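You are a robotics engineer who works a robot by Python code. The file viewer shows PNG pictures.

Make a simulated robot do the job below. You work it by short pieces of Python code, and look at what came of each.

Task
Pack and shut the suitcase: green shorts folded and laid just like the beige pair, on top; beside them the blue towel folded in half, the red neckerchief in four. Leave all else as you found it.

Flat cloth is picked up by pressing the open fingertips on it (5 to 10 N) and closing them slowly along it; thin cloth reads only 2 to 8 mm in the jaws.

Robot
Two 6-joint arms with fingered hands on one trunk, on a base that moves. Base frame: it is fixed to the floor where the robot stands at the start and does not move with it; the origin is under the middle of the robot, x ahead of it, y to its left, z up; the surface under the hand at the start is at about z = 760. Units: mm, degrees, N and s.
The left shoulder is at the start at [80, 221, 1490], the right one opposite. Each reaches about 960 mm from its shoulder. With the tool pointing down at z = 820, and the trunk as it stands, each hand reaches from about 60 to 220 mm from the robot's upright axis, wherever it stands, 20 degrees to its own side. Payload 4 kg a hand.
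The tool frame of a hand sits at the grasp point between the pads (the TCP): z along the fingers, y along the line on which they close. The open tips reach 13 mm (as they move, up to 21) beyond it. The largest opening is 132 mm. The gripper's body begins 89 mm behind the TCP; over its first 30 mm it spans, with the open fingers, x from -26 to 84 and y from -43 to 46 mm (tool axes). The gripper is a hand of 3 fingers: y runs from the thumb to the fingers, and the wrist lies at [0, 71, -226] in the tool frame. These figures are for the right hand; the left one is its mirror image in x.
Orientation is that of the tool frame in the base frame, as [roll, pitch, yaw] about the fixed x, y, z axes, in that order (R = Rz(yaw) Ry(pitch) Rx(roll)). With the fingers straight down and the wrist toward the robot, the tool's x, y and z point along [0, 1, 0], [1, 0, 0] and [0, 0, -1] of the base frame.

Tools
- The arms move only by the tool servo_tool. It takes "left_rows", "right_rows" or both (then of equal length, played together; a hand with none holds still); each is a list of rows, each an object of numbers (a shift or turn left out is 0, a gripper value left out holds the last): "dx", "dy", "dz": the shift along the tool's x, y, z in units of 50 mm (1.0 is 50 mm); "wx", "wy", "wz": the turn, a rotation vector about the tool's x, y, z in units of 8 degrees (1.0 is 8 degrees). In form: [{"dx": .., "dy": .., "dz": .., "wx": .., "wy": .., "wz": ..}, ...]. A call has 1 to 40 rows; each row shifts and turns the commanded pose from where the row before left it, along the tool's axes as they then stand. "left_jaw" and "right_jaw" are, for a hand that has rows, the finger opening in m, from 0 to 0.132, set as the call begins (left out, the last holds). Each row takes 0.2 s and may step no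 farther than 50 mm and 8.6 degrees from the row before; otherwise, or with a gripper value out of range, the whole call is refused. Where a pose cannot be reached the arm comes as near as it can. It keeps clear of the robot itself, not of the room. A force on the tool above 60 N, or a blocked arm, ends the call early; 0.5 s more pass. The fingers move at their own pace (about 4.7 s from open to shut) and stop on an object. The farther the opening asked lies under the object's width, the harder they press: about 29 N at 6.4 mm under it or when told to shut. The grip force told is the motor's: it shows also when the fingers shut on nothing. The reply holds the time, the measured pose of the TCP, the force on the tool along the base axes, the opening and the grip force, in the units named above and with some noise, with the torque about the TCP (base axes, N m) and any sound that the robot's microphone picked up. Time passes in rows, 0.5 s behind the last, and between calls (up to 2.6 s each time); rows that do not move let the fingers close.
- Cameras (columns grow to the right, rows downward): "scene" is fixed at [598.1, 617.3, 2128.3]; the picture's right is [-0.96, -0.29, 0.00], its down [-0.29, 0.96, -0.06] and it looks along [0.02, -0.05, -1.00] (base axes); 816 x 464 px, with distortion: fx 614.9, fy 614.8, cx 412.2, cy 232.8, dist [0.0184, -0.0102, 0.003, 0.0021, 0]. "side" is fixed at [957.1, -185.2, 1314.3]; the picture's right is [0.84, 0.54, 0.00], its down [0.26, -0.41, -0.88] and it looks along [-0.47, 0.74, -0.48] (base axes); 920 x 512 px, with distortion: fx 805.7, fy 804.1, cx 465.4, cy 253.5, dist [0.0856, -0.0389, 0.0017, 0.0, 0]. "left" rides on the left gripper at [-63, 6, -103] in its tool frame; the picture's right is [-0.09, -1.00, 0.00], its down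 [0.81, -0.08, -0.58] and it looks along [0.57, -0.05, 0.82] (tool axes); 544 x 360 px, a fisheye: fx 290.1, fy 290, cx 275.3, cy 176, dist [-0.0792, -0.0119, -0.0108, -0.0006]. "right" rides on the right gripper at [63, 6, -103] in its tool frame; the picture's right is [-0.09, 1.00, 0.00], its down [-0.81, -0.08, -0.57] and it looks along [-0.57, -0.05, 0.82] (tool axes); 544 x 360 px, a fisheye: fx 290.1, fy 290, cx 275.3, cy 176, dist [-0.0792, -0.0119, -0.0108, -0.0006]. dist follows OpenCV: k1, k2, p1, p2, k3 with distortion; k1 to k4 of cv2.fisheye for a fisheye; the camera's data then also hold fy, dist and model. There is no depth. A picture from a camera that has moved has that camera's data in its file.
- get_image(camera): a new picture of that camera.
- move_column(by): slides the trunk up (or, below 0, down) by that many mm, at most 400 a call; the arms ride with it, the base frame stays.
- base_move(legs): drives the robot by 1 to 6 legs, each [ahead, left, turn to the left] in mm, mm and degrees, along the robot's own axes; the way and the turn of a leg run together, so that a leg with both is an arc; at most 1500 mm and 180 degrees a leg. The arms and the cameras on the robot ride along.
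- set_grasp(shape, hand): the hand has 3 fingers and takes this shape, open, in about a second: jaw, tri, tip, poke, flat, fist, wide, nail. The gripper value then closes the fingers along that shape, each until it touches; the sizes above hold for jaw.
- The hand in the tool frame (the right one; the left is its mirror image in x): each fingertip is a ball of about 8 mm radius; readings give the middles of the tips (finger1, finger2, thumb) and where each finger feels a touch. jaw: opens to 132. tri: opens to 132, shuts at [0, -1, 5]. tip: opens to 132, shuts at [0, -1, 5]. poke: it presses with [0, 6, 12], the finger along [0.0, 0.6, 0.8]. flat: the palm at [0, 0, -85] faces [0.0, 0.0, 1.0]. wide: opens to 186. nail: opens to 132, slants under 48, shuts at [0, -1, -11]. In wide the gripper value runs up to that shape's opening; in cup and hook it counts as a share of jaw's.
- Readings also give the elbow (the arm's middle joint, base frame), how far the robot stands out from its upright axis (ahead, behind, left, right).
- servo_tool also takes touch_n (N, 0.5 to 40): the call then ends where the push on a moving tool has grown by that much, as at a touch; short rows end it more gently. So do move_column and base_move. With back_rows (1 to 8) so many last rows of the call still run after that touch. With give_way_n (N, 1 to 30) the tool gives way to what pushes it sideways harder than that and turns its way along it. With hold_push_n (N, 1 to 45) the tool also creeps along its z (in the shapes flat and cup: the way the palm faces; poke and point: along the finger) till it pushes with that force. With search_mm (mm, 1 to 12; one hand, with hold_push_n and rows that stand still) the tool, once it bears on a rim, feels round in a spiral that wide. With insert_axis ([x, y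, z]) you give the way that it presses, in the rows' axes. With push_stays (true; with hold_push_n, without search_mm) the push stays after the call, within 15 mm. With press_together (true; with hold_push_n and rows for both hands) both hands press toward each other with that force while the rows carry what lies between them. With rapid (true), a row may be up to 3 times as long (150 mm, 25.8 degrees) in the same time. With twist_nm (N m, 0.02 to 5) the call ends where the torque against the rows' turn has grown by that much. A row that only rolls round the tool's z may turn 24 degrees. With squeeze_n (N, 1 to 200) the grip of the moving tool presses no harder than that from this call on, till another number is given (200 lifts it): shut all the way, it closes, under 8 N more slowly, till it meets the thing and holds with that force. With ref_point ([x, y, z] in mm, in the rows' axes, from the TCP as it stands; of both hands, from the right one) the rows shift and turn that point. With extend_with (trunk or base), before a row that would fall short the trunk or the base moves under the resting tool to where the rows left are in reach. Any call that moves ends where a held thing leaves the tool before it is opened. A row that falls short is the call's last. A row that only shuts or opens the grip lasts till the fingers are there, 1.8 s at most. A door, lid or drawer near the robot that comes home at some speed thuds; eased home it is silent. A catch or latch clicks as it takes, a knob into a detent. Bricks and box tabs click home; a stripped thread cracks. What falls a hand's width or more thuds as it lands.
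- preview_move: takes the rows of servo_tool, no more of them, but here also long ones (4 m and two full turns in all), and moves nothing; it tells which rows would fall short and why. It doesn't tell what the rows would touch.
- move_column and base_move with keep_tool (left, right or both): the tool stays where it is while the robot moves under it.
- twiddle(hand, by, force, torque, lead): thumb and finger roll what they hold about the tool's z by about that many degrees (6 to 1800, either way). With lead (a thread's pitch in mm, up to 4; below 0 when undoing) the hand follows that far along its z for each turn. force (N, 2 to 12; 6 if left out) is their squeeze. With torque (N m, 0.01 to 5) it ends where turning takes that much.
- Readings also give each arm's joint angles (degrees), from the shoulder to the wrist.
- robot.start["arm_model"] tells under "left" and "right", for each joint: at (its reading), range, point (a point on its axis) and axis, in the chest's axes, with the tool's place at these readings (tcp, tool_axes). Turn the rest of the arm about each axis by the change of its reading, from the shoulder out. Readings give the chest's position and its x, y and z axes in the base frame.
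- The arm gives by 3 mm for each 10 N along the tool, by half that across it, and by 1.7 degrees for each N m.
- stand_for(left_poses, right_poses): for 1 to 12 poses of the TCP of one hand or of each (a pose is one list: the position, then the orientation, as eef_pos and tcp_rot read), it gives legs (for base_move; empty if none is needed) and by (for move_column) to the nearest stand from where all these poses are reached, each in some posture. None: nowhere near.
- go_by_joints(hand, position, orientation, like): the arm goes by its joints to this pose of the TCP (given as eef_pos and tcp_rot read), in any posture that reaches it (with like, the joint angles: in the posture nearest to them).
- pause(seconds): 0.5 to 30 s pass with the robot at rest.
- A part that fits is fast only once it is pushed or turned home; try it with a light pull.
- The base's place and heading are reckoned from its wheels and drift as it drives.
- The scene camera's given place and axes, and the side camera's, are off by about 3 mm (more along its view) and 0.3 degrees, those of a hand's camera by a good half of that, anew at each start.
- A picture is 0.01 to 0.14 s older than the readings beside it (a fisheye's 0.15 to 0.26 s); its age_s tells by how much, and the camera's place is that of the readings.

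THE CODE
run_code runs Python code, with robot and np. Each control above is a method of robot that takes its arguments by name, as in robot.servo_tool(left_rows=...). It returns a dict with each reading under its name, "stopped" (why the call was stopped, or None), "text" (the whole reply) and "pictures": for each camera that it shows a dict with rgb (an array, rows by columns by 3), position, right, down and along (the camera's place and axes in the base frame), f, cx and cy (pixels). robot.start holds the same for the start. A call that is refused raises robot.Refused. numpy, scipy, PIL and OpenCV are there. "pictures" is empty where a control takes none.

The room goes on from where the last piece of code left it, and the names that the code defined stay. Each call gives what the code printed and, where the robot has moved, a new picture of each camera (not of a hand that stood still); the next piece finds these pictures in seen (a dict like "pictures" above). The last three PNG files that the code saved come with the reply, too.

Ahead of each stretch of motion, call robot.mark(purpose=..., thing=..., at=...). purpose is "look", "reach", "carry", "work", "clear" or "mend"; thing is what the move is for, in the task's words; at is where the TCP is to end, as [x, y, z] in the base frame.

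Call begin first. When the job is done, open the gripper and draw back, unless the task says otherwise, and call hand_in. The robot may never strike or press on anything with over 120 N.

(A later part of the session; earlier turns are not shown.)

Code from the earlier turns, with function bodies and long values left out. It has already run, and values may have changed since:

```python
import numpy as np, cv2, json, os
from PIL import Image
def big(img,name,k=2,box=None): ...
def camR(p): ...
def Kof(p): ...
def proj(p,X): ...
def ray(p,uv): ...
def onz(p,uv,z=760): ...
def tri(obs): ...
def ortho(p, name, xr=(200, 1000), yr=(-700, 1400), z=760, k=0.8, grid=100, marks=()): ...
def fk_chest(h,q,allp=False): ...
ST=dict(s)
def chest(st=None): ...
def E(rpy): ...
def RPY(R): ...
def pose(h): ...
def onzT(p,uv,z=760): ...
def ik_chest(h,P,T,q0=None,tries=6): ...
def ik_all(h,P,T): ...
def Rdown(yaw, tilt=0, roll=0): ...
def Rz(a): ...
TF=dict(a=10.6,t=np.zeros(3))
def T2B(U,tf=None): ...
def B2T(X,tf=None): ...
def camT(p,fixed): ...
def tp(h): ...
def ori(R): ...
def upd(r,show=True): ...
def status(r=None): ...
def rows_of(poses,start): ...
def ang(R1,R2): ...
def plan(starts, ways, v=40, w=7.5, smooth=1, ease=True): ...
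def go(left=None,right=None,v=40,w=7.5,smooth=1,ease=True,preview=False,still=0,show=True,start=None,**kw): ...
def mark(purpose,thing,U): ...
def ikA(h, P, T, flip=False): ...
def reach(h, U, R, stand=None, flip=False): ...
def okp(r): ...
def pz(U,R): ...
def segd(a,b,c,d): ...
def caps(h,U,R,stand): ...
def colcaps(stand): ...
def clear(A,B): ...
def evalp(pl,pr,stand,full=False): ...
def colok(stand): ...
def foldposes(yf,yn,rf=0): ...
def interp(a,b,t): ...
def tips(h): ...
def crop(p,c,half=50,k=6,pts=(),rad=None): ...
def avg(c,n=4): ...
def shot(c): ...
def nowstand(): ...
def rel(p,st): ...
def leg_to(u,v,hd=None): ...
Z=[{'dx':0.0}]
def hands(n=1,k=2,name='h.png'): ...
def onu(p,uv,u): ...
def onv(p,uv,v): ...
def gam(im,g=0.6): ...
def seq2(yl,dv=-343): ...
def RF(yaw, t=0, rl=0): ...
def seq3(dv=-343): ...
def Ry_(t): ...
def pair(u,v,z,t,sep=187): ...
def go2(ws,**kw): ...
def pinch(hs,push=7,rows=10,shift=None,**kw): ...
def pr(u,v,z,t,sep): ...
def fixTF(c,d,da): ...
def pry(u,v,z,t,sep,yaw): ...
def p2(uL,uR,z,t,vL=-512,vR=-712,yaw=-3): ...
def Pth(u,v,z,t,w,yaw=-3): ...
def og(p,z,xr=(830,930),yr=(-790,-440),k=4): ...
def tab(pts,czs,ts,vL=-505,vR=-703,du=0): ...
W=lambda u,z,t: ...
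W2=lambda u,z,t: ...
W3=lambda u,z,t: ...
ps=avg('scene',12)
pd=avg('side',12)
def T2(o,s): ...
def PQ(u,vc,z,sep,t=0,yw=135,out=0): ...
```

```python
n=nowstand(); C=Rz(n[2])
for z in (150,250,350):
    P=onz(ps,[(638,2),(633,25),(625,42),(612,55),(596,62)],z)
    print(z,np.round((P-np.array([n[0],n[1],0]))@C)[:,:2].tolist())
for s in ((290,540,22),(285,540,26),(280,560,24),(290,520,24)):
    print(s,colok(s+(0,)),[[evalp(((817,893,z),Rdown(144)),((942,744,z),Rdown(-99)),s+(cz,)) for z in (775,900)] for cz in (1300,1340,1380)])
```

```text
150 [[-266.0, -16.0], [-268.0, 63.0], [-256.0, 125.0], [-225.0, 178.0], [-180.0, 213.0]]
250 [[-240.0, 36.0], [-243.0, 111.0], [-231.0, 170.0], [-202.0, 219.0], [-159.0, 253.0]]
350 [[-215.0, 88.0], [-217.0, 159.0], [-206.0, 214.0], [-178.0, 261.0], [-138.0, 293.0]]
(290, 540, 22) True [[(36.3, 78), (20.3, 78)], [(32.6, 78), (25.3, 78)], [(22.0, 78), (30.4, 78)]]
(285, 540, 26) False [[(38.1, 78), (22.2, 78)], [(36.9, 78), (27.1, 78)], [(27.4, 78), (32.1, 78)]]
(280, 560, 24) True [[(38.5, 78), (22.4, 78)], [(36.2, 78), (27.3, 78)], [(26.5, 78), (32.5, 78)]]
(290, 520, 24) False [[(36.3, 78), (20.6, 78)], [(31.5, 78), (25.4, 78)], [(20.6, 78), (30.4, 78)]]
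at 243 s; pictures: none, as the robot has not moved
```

```python
mark('reach','red neckerchief',(817,893,860))
l1=leg_to(280,330)
n=nowstand()
def leg_from(n,u,v,hd):
    d=Rz(-n[2])@np.array([u-n[0],v-n[1],0]); a=hd-n[2]
    if abs(a)>0.05:
        t=np.radians(a); V=np.array([[np.sin(t),-(1-np.cos(t))],[1-np.cos(t),np.sin(t)]])/t; d=np.linalg.solve(V,d[:2])
    return [float(round(d[0],1)),float(round(d[1],1)),float(round(a,1))]
l2=leg_from((280,330,n[2]),278,540,22)
print(l1,l2)
upd(robot.base_move(legs=[l1,l2]))
wl=[((817,893,1000),Rdown(144))]; wr=[((942,744,1000),Rdown(-99))]
r=go(left=wl,right=wr,preview=True)
```

```text
[-153.3, 781.0, 0.0] [23.7, 211.1, 30.1]
  left [685.8 719.6 930.8] yaw,z 30.8 [ 0.43  0.25 -0.87] F [-0.3, 0.1, -0.4] w 29.7 gf 0.0 q [-34, 2, 0, 102, 7, -112, 44]
  right [787.6 548.5 929.9] yaw,z 31.1 [ 0.43  0.25 -0.87] F [-0.1, 1.4, 0.5] w 31.1 gf 0.1 q [-4, -3, 0, 108, -1, -115, -4]
  t 249.4 base [265.2 534.8] 22.6 chest z 1485.1
19 rows: right hand would fall short: row 2, 3, 5 (row 2: joint 5 at its end (1 is at the shoulder); short by 15.0 mm and 7.0 degrees; another posture of the arm reaches the last pose; with extend_with the robot looks for a place from which the rows are in reach)
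left fingertips at the last pose, as now bent (base frame): [[620.0, 1068.0, 995.0], [611.0, 1045.0, 995.0], [658.0, 1037.0, 996.0]]
right fingertips at the last pose, as now bent (base frame): [[801.0, 903.0, 995.0], [777.0, 902.0, 995.0], [787.0, 949.0, 996.0]]
at 249 s; pictures: scene, right, left, side
```

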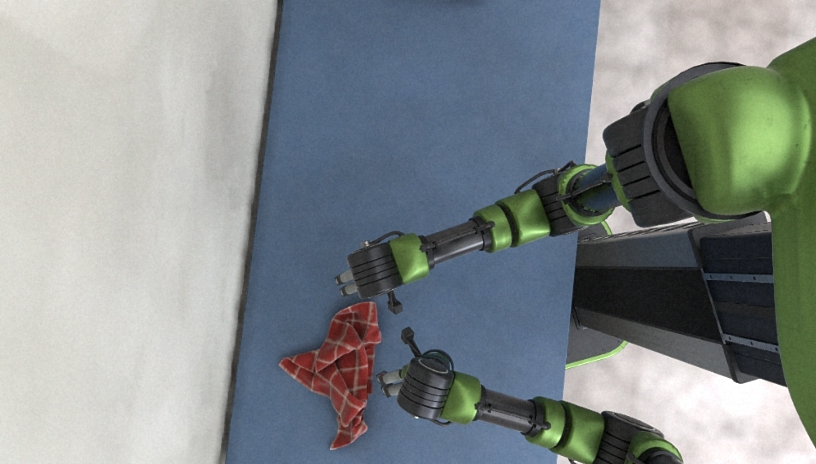

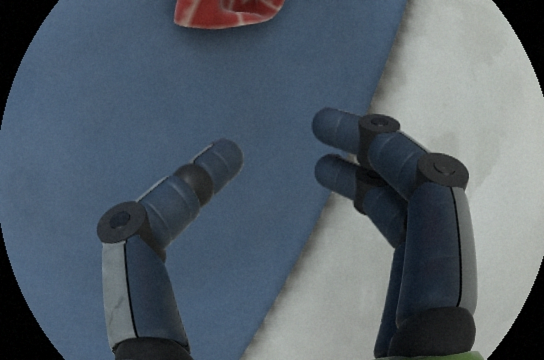

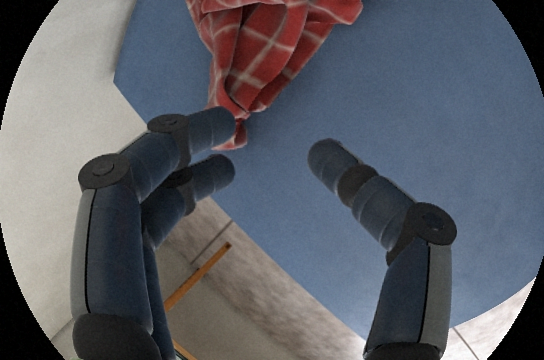

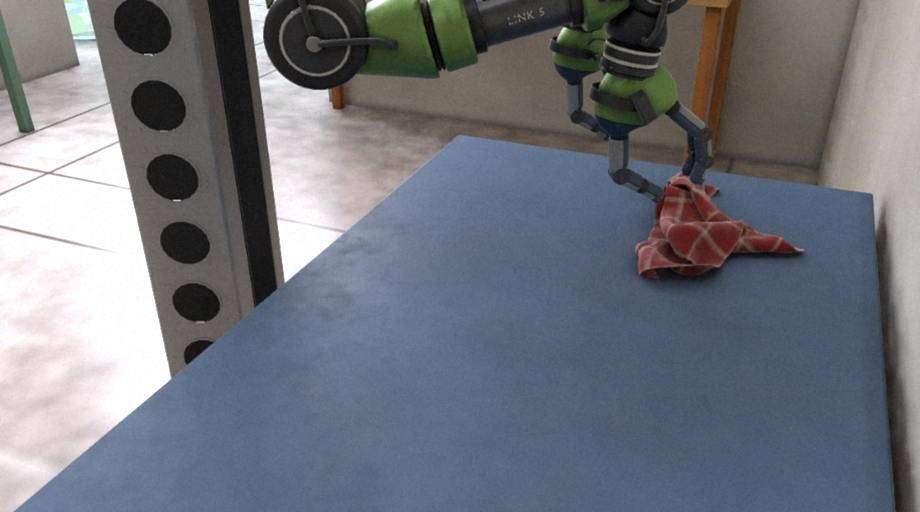

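```python
ps2=avg('scene',4); pd2=avg('side',4)
def showtips(p,box,k,name):
    im=cv2.resize(gam(p['rgb'],0.7)[box[1]:box[3],box[0]:box[2]],None,fx=k,fy=k,interpolation=cv2.INTER_CUBIC)
    for h in('left','right'):
        P,R=tp(h); pts=list(tips(h))+[P+R@np.array([63*(1 if h=='right' else -1),6,-103.])]
        for q in proj(p,np.array(pts)):
            cv2.circle(im,(int((q[0]-box[0]+.5)*k),int((q[1]-box[1]+.5)*k)),4,(255,0,255),-1)
    Image.fromarray(im).save(name)
showtips(ps2,(310,230,470,430),5,'a.png'); showtips(pd2,(530,60,740,230),5,'b.png')
print(TF, tips('left').round(), tips('right').round())
C_l,C_r=avg('left',3),avg('right',3)
Image.fromarray(np.hstack([ortho(p,None,(720,1000),(550,950),775,1.8,0) for p in (ps,C_l)])).save('c.png')
```

```text
{'a': 11.2, 't': array([ 7.87861005, 13.37955723,  0.        ])} [[712. 722. 939.]
 [699. 741. 938.]
 [670. 710. 916.]] [[800. 570. 937.]
 [813. 550. 937.]
 [771. 538. 914.]]
at 249 s; pictures: a.png, b.png, c.png
```

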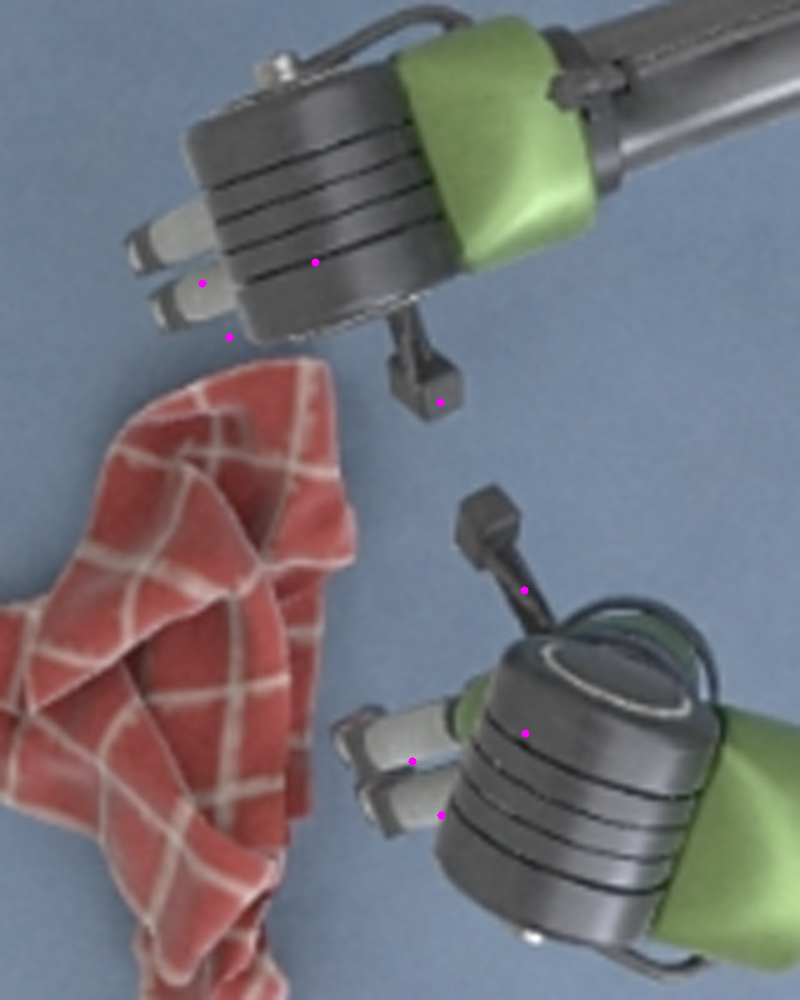

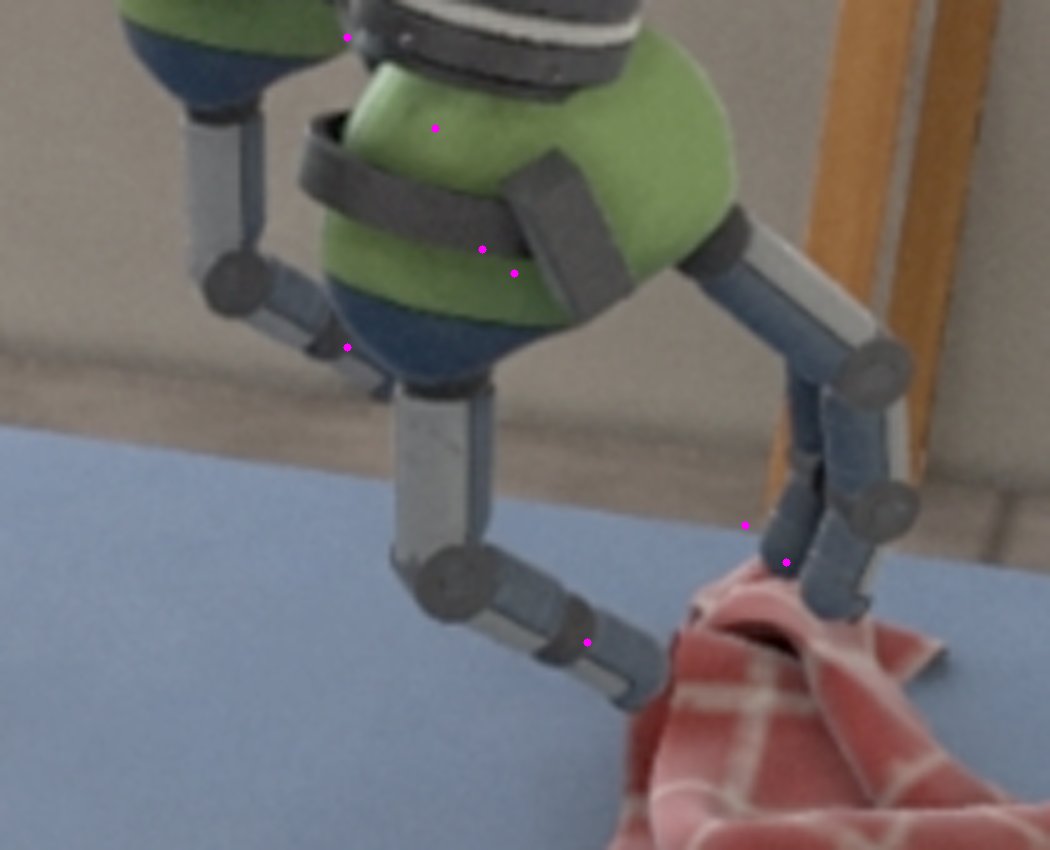

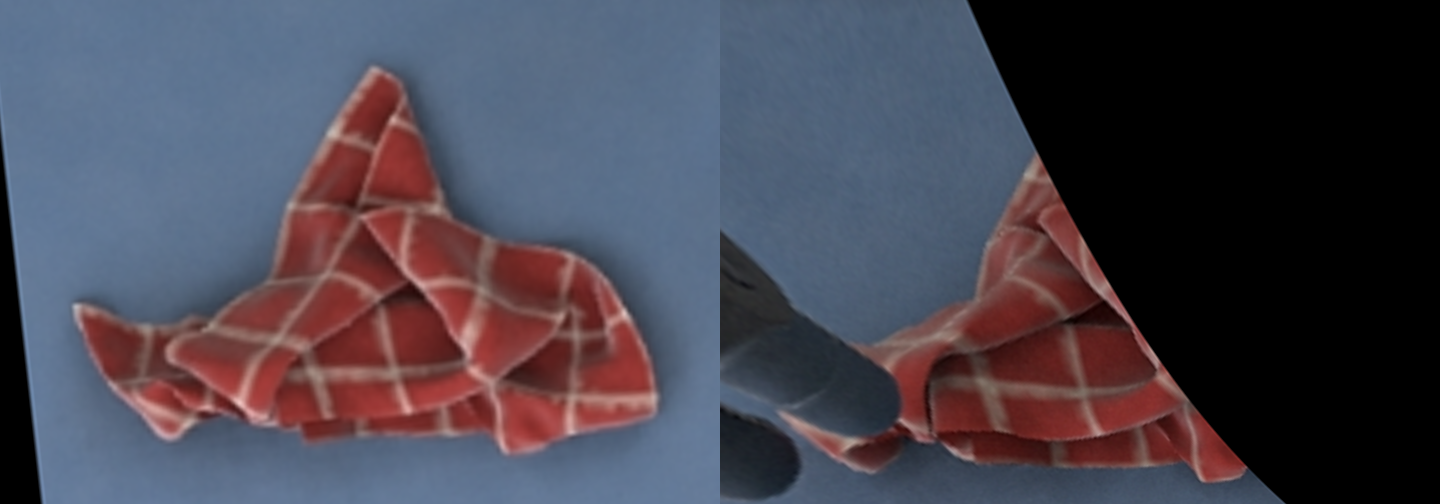

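```python
def edgepts(p,z=760):
    im=cv2.GaussianBlur(p['rgb'],(0,0),1.0).astype(int); m=((im[...,2]-im[...,0])>14).astype(np.uint8)
    return m
def oe(p,xr,yr,k=1.0): return ortho(p,None,xr,yr,760,k,0)
def scan(p,kind,pos,rng):
    out=[]
    for s in pos:
        t=np.arange(rng[0],rng[1],0.5*np.sign(rng[1]-rng[0]))
        X=np.stack([t,np.full_like(t,s),np.full_like(t,760)],-1) if kind=='u' else np.stack([np.full_like(t,s),t,np.full_like(t,760)],-1)
        uv=proj(p,X).astype(np.float32); H,Wd=p['rgb'].shape[:2]
        if (uv<2).any() or (uv[:,0]>Wd-3).any() or (uv[:,1]>H-3).any(): continue
        c=cv2.remap(cv2.GaussianBlur(p['rgb'],(0,0),0.8),uv[None,:,0],uv[None,:,1],cv2.INTER_LINEAR)[0].astype(float); b=(c[:,2]-c[:,0])/(c.sum(1)+1)
        th=(b[:10].mean()+b[-10:].mean())/2; i=np.argmax(b<th); out.append((s,round(float(t[i]),1)))
    return out
for nm,p in(('scene',ps),('side',pd),('L',C_l),('R',C_r)):
    print(nm,'back',scan(p,'u',range(100,1000,100),(1000,1100))); print(nm,'left',scan(p,'v',range(400,1050,100),(950,1050)))
from scipy.optimize import least_squares
obs=[(pd2,tips('right')[2],(530+640/5-.5,60+680/5-.5)),(pd2,tips('right')[0],(530+790/5-.5,60+550/5-.5)),(pd2,tips('right')[1],(530+830/5-.5,60+590/5-.5))]
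f=lambda d:np.concatenate([proj(p,X+np.r_[d,0])-uv for p,X,uv in obs])
r=least_squares(f,[0,0]); print(r.x,r.fun.round(1))
```

```text
scene back [(100, 1057.5), (200, 1056.5), (300, 1057.0), (400, 1056.5), (500, 1056.0), (600, 1056.0), (700, 1056.5), (800, 1056.5), (900, 1057.0)]
scene left []
side back [(700, 1055.0), (800, 1055.0), (900, 1053.5)]
side left [(400, 1001.0), (500, 1001.0), (600, 1001.0), (700, 1001.0), (800, 1030.5), (900, 999.0), (1000, 996.0)]
L back [(900, 1041.5)]
L left [(400, 1010.0), (500, 1009.0), (600, 1011.0), (700, 1013.0), (800, 988.0), (900, 991.5), (1000, 1018.0)]
R back [(100, 1048.5), (200, 1047.5), (300, 1046.0), (400, 1045.5), (500, 1078.5), (600, 1041.5), (700, 1040.0)]
R left []
[ 13.10458351 -13.35950795] [-1.5 -1.3  0.5  0.8  1.   0.5]
at 249 s; pictures: none, as the robot has not moved
```

```python
TF_case=dict(TF)
fixTF((800,600),(-13,13.5),0.8)
print(nowstand())
PL,RL=tp('left'); PR,RR=tp('right')
wl=[((760,800,945),RF(85,18,8)),((815,891,985),Rdown(144))]; wr=[((870,620,945),RF(-30,18,8)),((941,744,985),Rdown(-99))]
r=go(left=wl,right=wr,preview=True)
if okp(r):
    r=go(left=wl,right=wr,left_jaw=0.05,right_jaw=0.055,show=False)
    upd(robot.move_column(by=-135))
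    C_l,C_r=avg('left',3),avg('right',3)
    big(gam(C_l['rgb'],0.75),'a.png',2); big(gam(C_r['rgb'],0.75),'b.png',2)
```

```text
(np.float64(277.19848386445733), np.float64(528.577821783447), 21.799999999999997, 1485.1)
19 rows: right hand would fall short: row 2, 4 (row 2: joint 5 at its end (1 is at the shoulder); short by 13.0 mm and 7.0 degrees; another posture of the arm reaches the last pose; with extend_with the robot looks for a place from which the rows are in reach)
left fingertips at the last pose, as now bent (base frame): [[599.0, 1075.0, 981.0], [590.0, 1053.0, 980.0], [638.0, 1045.0, 981.0]]
right fingertips at the last pose, as now bent (base frame): [[782.0, 915.0, 980.0], [758.0, 914.0, 980.0], [768.0, 961.0, 981.0]]
at 249 s; pictures: scene, side
```

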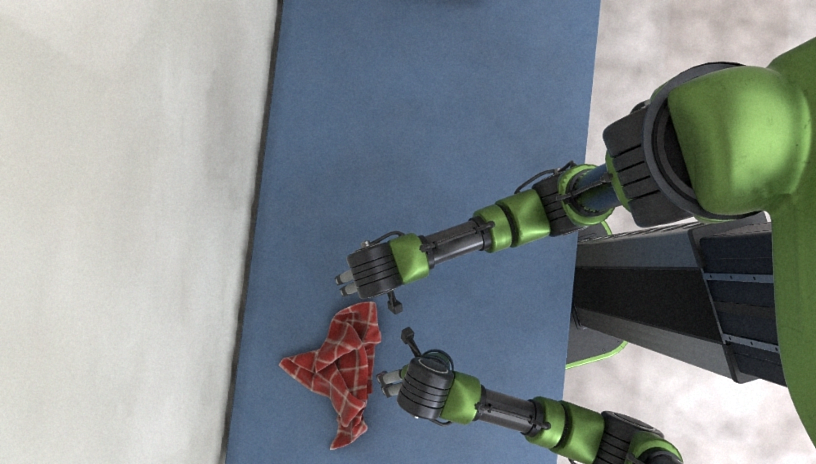

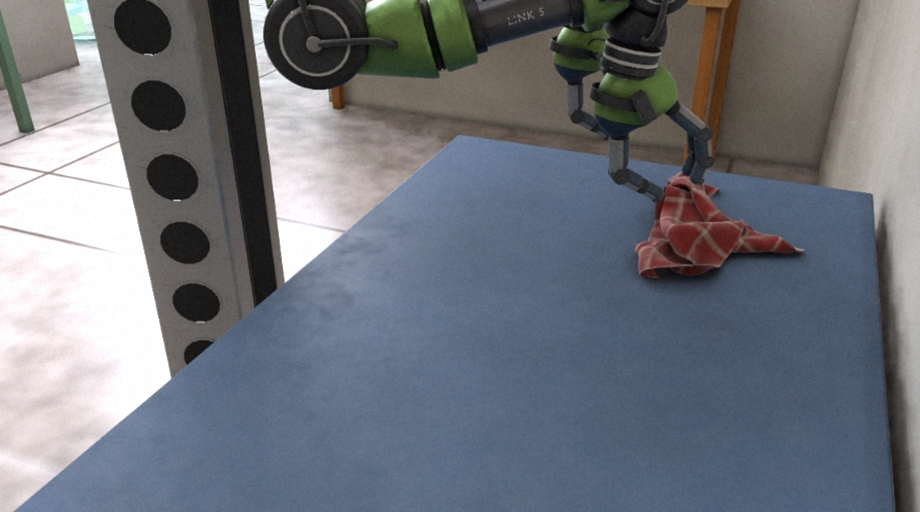

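```python
def RY(yaw,t,hd=30): return Rz(hd)@RF(yaw-hd,t)
wl=[((725,745,935),RY(58,32)),((775,815,950),RY(100,18)),((815,891,985),Rdown(144))]; wr=[((835,570,925),RY(2,34)),((895,650,945),RY(-48,20)),((941,744,985),Rdown(-99))]
r=go(left=wl,right=wr,preview=True)
if okp(r):
    r=go(left=wl,right=wr,left_jaw=0.05,right_jaw=0.055,show=False)
    upd(robot.move_column(by=-135))
    C_l,C_r=avg('left',3),avg('right',3)
    big(gam(C_l['rgb'],0.75),'a.png',2); big(gam(C_r['rgb'],0.75),'b.png',2)
```

```text
19 rows: every row is in reach
left fingertips at the last pose, as now bent (base frame): [[599.0, 1075.0, 980.0], [590.0, 1053.0, 980.0], [638.0, 1045.0, 981.0]]
right fingertips at the last pose, as now bent (base frame): [[782.0, 915.0, 980.0], [758.0, 913.0, 980.0], [768.0, 961.0, 981.0]]
  left [815.6 890.2 851.2] yaw,z 143.6 [ 0.  0. -1.] F [-0.2, 0.2, -1.3] w 49.3 gf 0.1 q [-3, 22, 0, 85, 32, -82, 127]
  right [941.5 743.  850.9] yaw,z -99.0 [ 0. -0. -1.] F [-0.1, 0.1, -0.1] w 55.3 gf 0.1 q [-11, 35, 0, 64, 30, -72, 129]
  t 255.9 base [277.2 528.5] 21.8 chest z 1349.6
at 256 s; pictures: scene, right, left, side, a.png, b.png
```

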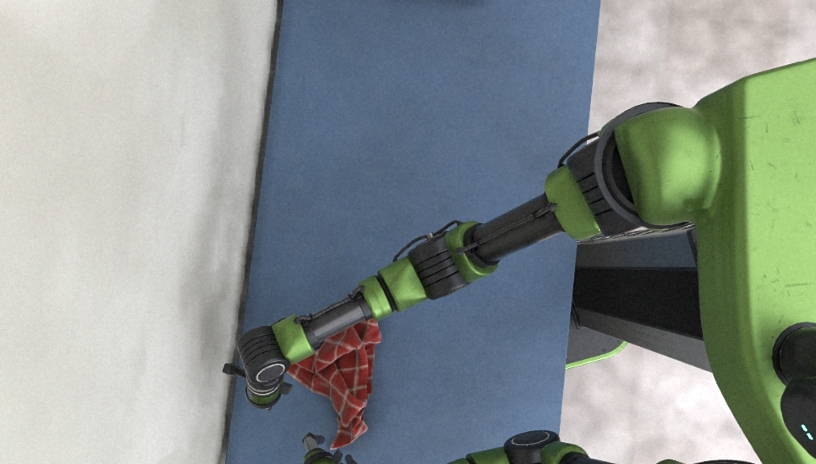

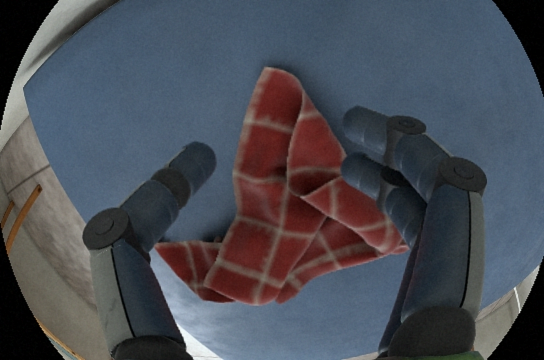

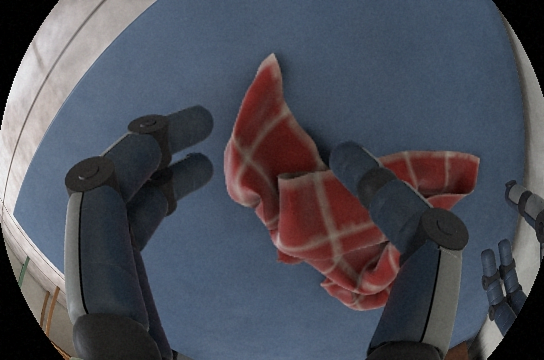

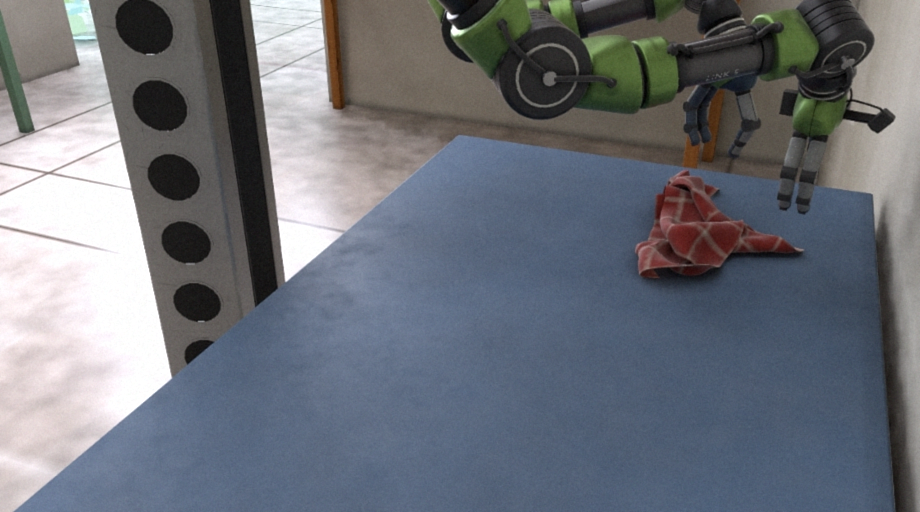

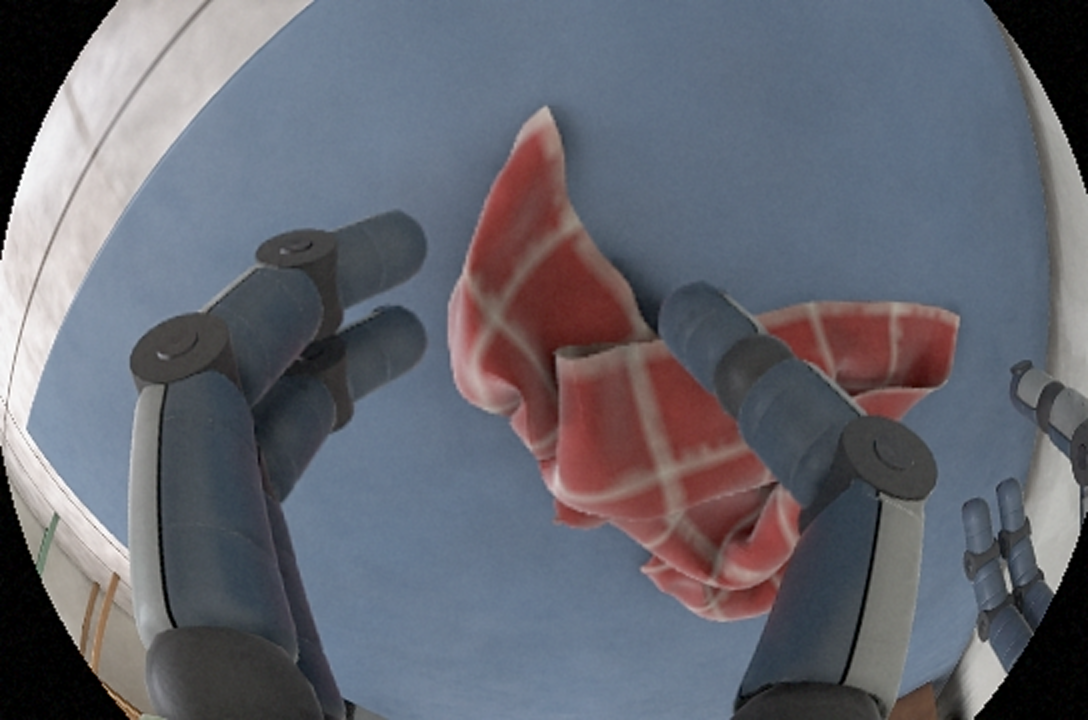

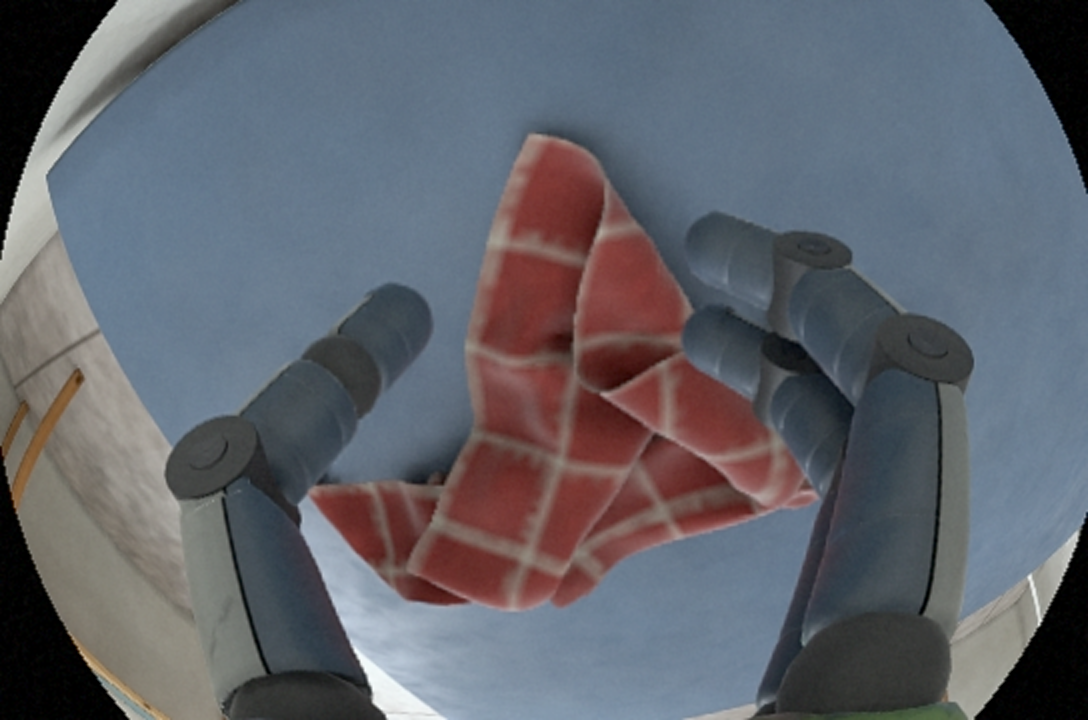

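```python
def og2(p,c,z,r=70,k=5,marks=()):
    xr=(int(c[0]-r),int(c[0]+r)); yr=(int(c[1]-r),int(c[1]+r)); im=og(p,z,xr,yr,k)
    for m in marks: cv2.circle(im,(int((yr[1]-m[1])*k),int((xr[1]-m[0])*k)),int(8*k),(255,0,255),1)
    return im
Image.fromarray(np.hstack([og2(C_l,(815,890),765,marks=tips('left')),og2(C_r,(940,744),765,marks=tips('right'))])).save('a.png')
print(tri([(C_l,[(545/2,108/2)]),(ps,[proj(ps,np.array([831,909,775.]))]),(pd,[(620+692/7-.43,160+205/7-.43)])]))
print(tri([(C_r,[(530/2,135/2)]),(C_l,[(958/2,315/2)])]))
print(tri([(C_r,[(310/2,490/2)]),(C_l,[(545/2,108/2)])]))
```

```text
(array([829.9, 913. , 764.6]), [0.9, 2.2, 1.7])
(array([962. , 746. , 765.2]), [0.6, 0.6])
(array([825.1, 910.4, 765.1]), [5.6, 5.6])
at 256 s; pictures: a.png
```

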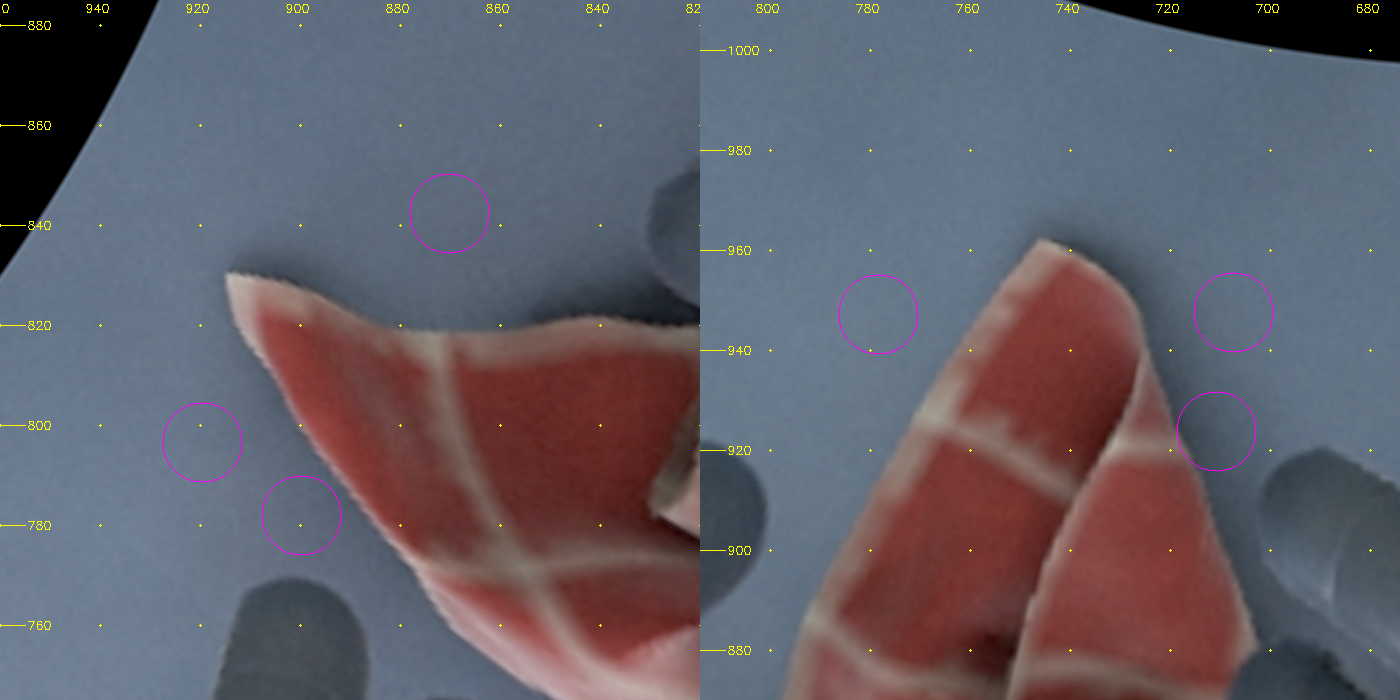

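```python
mark('reach','red neckerchief',(813,896,774))
gl=lambda z:((812.5,896,z),Rdown(142)); gr=lambda z:((940,743,z),Rdown(-97))
r=go(left=[gl(781)],right=[gr(781)],v=25,left_jaw=0.046,right_jaw=0.05,show=False)
r=go(left=[gl(772)],right=[gr(772)],v=4,touch_n=4)
hands(1,2,'a.png')
upd(robot.servo_tool(left_rows=Z*11,right_rows=Z*11,hold_push_n=5,left_jaw=0.0,right_jaw=0.0,squeeze_n=25))
hands(1,2,'b.png')
```

```text
STOPPED: stopped in row 3 (left hand): the force on the tool changed by as much as was asked; the commanded pose now lies on the row's line, as far along as the tool got
  left [812.6 896.3 775. ] yaw,z 142.0 [-0. -0. -1.] F [-0.5, 0.0, -0.4] w 47.2 gf 0.2 q [-2, 22, 0, 73, 34, -74, 118]
  right [940.  743.5 775.6] yaw,z -97.1 [ 0.  0. -1.] F [0.3, 0.6, 0.2] w 50.0 gf 0.0 q [-11, 36, 0, 49, 34, -62, 120]
   > left joints allow a turn about the tool's z of: [300.0, -40.0]
   > right joints allow a turn about the tool's z of: [40.0, -30.0]
   > stopped in row 3 (left hand): the force on the tool changed by as much as was asked; the commanded pose now lies on the row's line, as far along as the tool got
  t 258.6 base [277.2 528.5] 21.8 chest z 1349.7
  left [813.2 896.3 775.6] yaw,z 142.0 [ 0. -0. -1.] F [0.4, -1.0, 4.8] w 0.0 gf 24.6 q [-2, 22, 0, 72, 35, -73, 118]
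  right [940.  743.2 775.8] yaw,z -97.1 [ 0.  0. -1.] F [-1.2, -0.1, 4.1] w 0.0 gf 24.2 q [-11, 36, 0, 49, 34, -61, 119]
   > left joints allow a turn about the tool's z of: [300.0, -40.0]
   > right joints allow a turn about the tool's z of: [40.0, -30.0]
  t 263.4 base [277.2 528.5] 21.8 chest z 1349.8
at 263 s; pictures: scene, right, left, side, a.png, b.png
```

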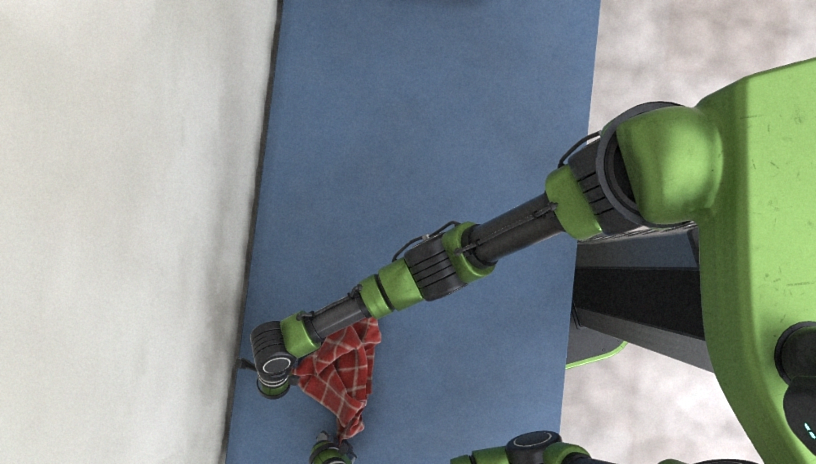

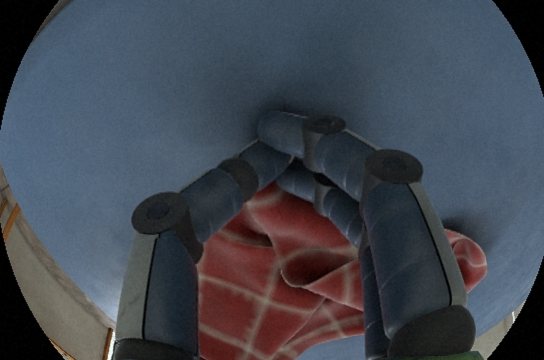

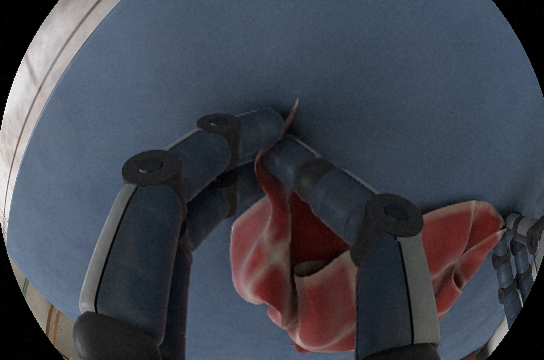

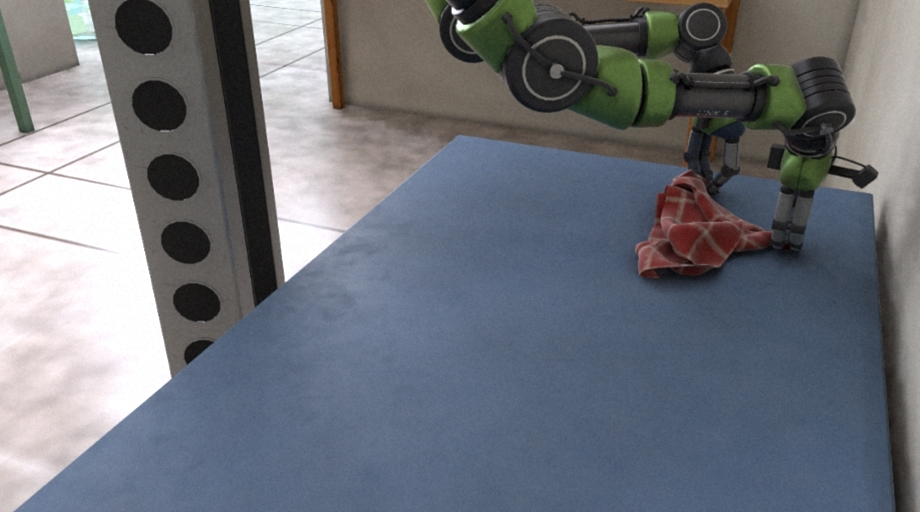

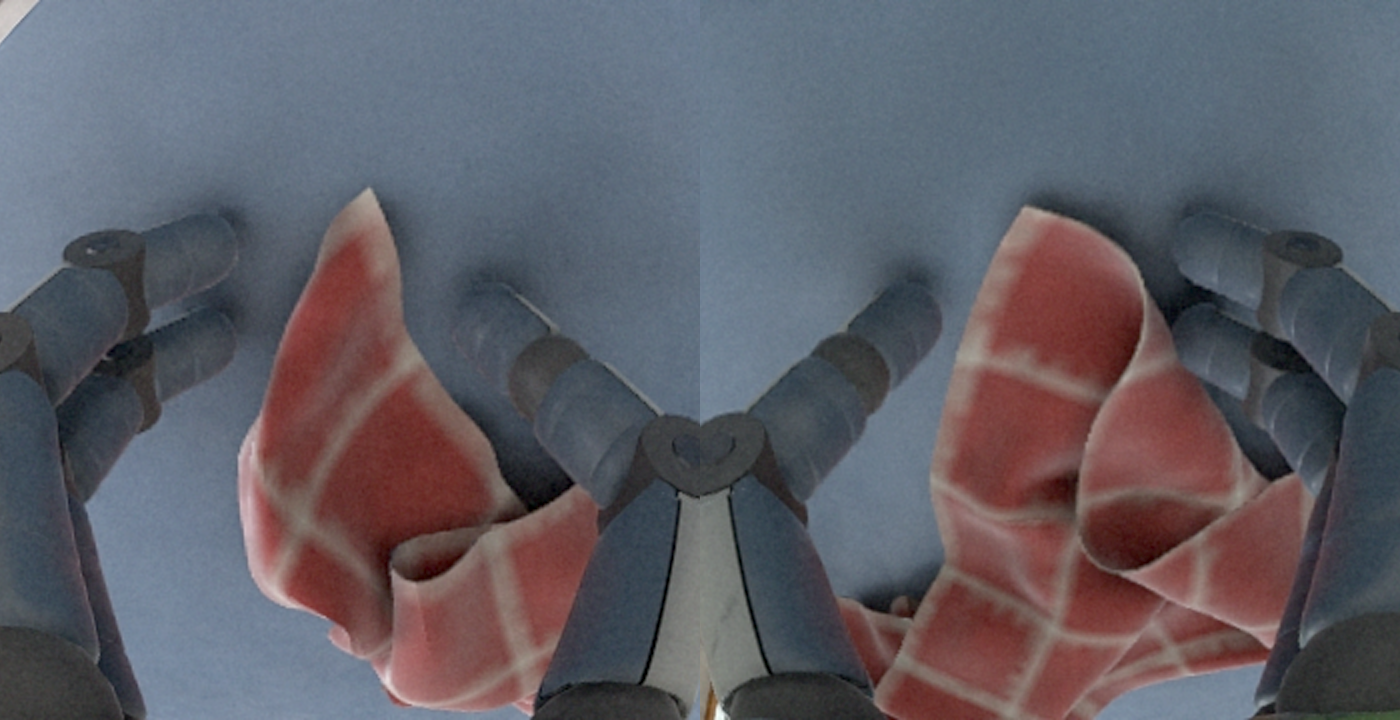

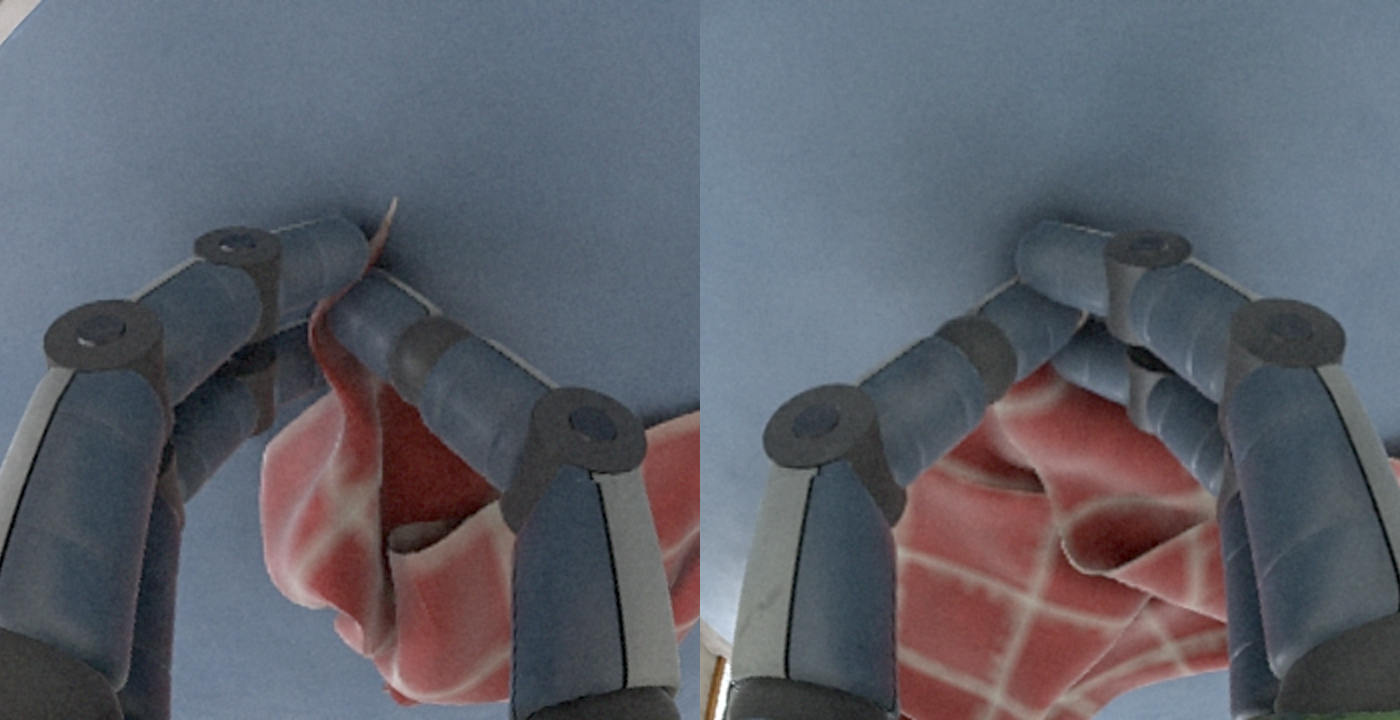

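```python
mark('carry','red neckerchief',(790,880,1100))
r=go(left=[((810,892,815),Rdown(142))],right=[((932,743,815),Rdown(-97))],v=8)
C_l,C_r=avg('left',3),avg('right',3)
big(gam(C_l['rgb'],0.75),'a.png',2); big(gam(C_r['rgb'],0.75),'b.png',2); big(avg('side',3)['rgb'],'c.png',4,(600,100,900,300))
```

```text
left [809.1 891.9 811.7] yaw,z 142.0 [-0. -0. -1.] F [-0.3, 0.1, -1.0] w 0.0 gf 24.7 q [-2, 21, 0, 80, 34, -79, 122]
  right [931.2 743.3 812.6] yaw,z -97.1 [ 0.  0. -1.] F [0.0, 0.4, -0.5] w 0.0 gf 25.2 q [-11, 33, 0, 60, 32, -68, 125]
   > left joints allow a turn about the tool's z of: [70.0, -40.0]
   > right joints allow a turn about the tool's z of: [40.0, -50.0]
  t 265.2 base [277.2 528.5] 21.8 chest z 1349.8
at 265 s; pictures: scene, right, left, side, a.png, b.png, c.png
```

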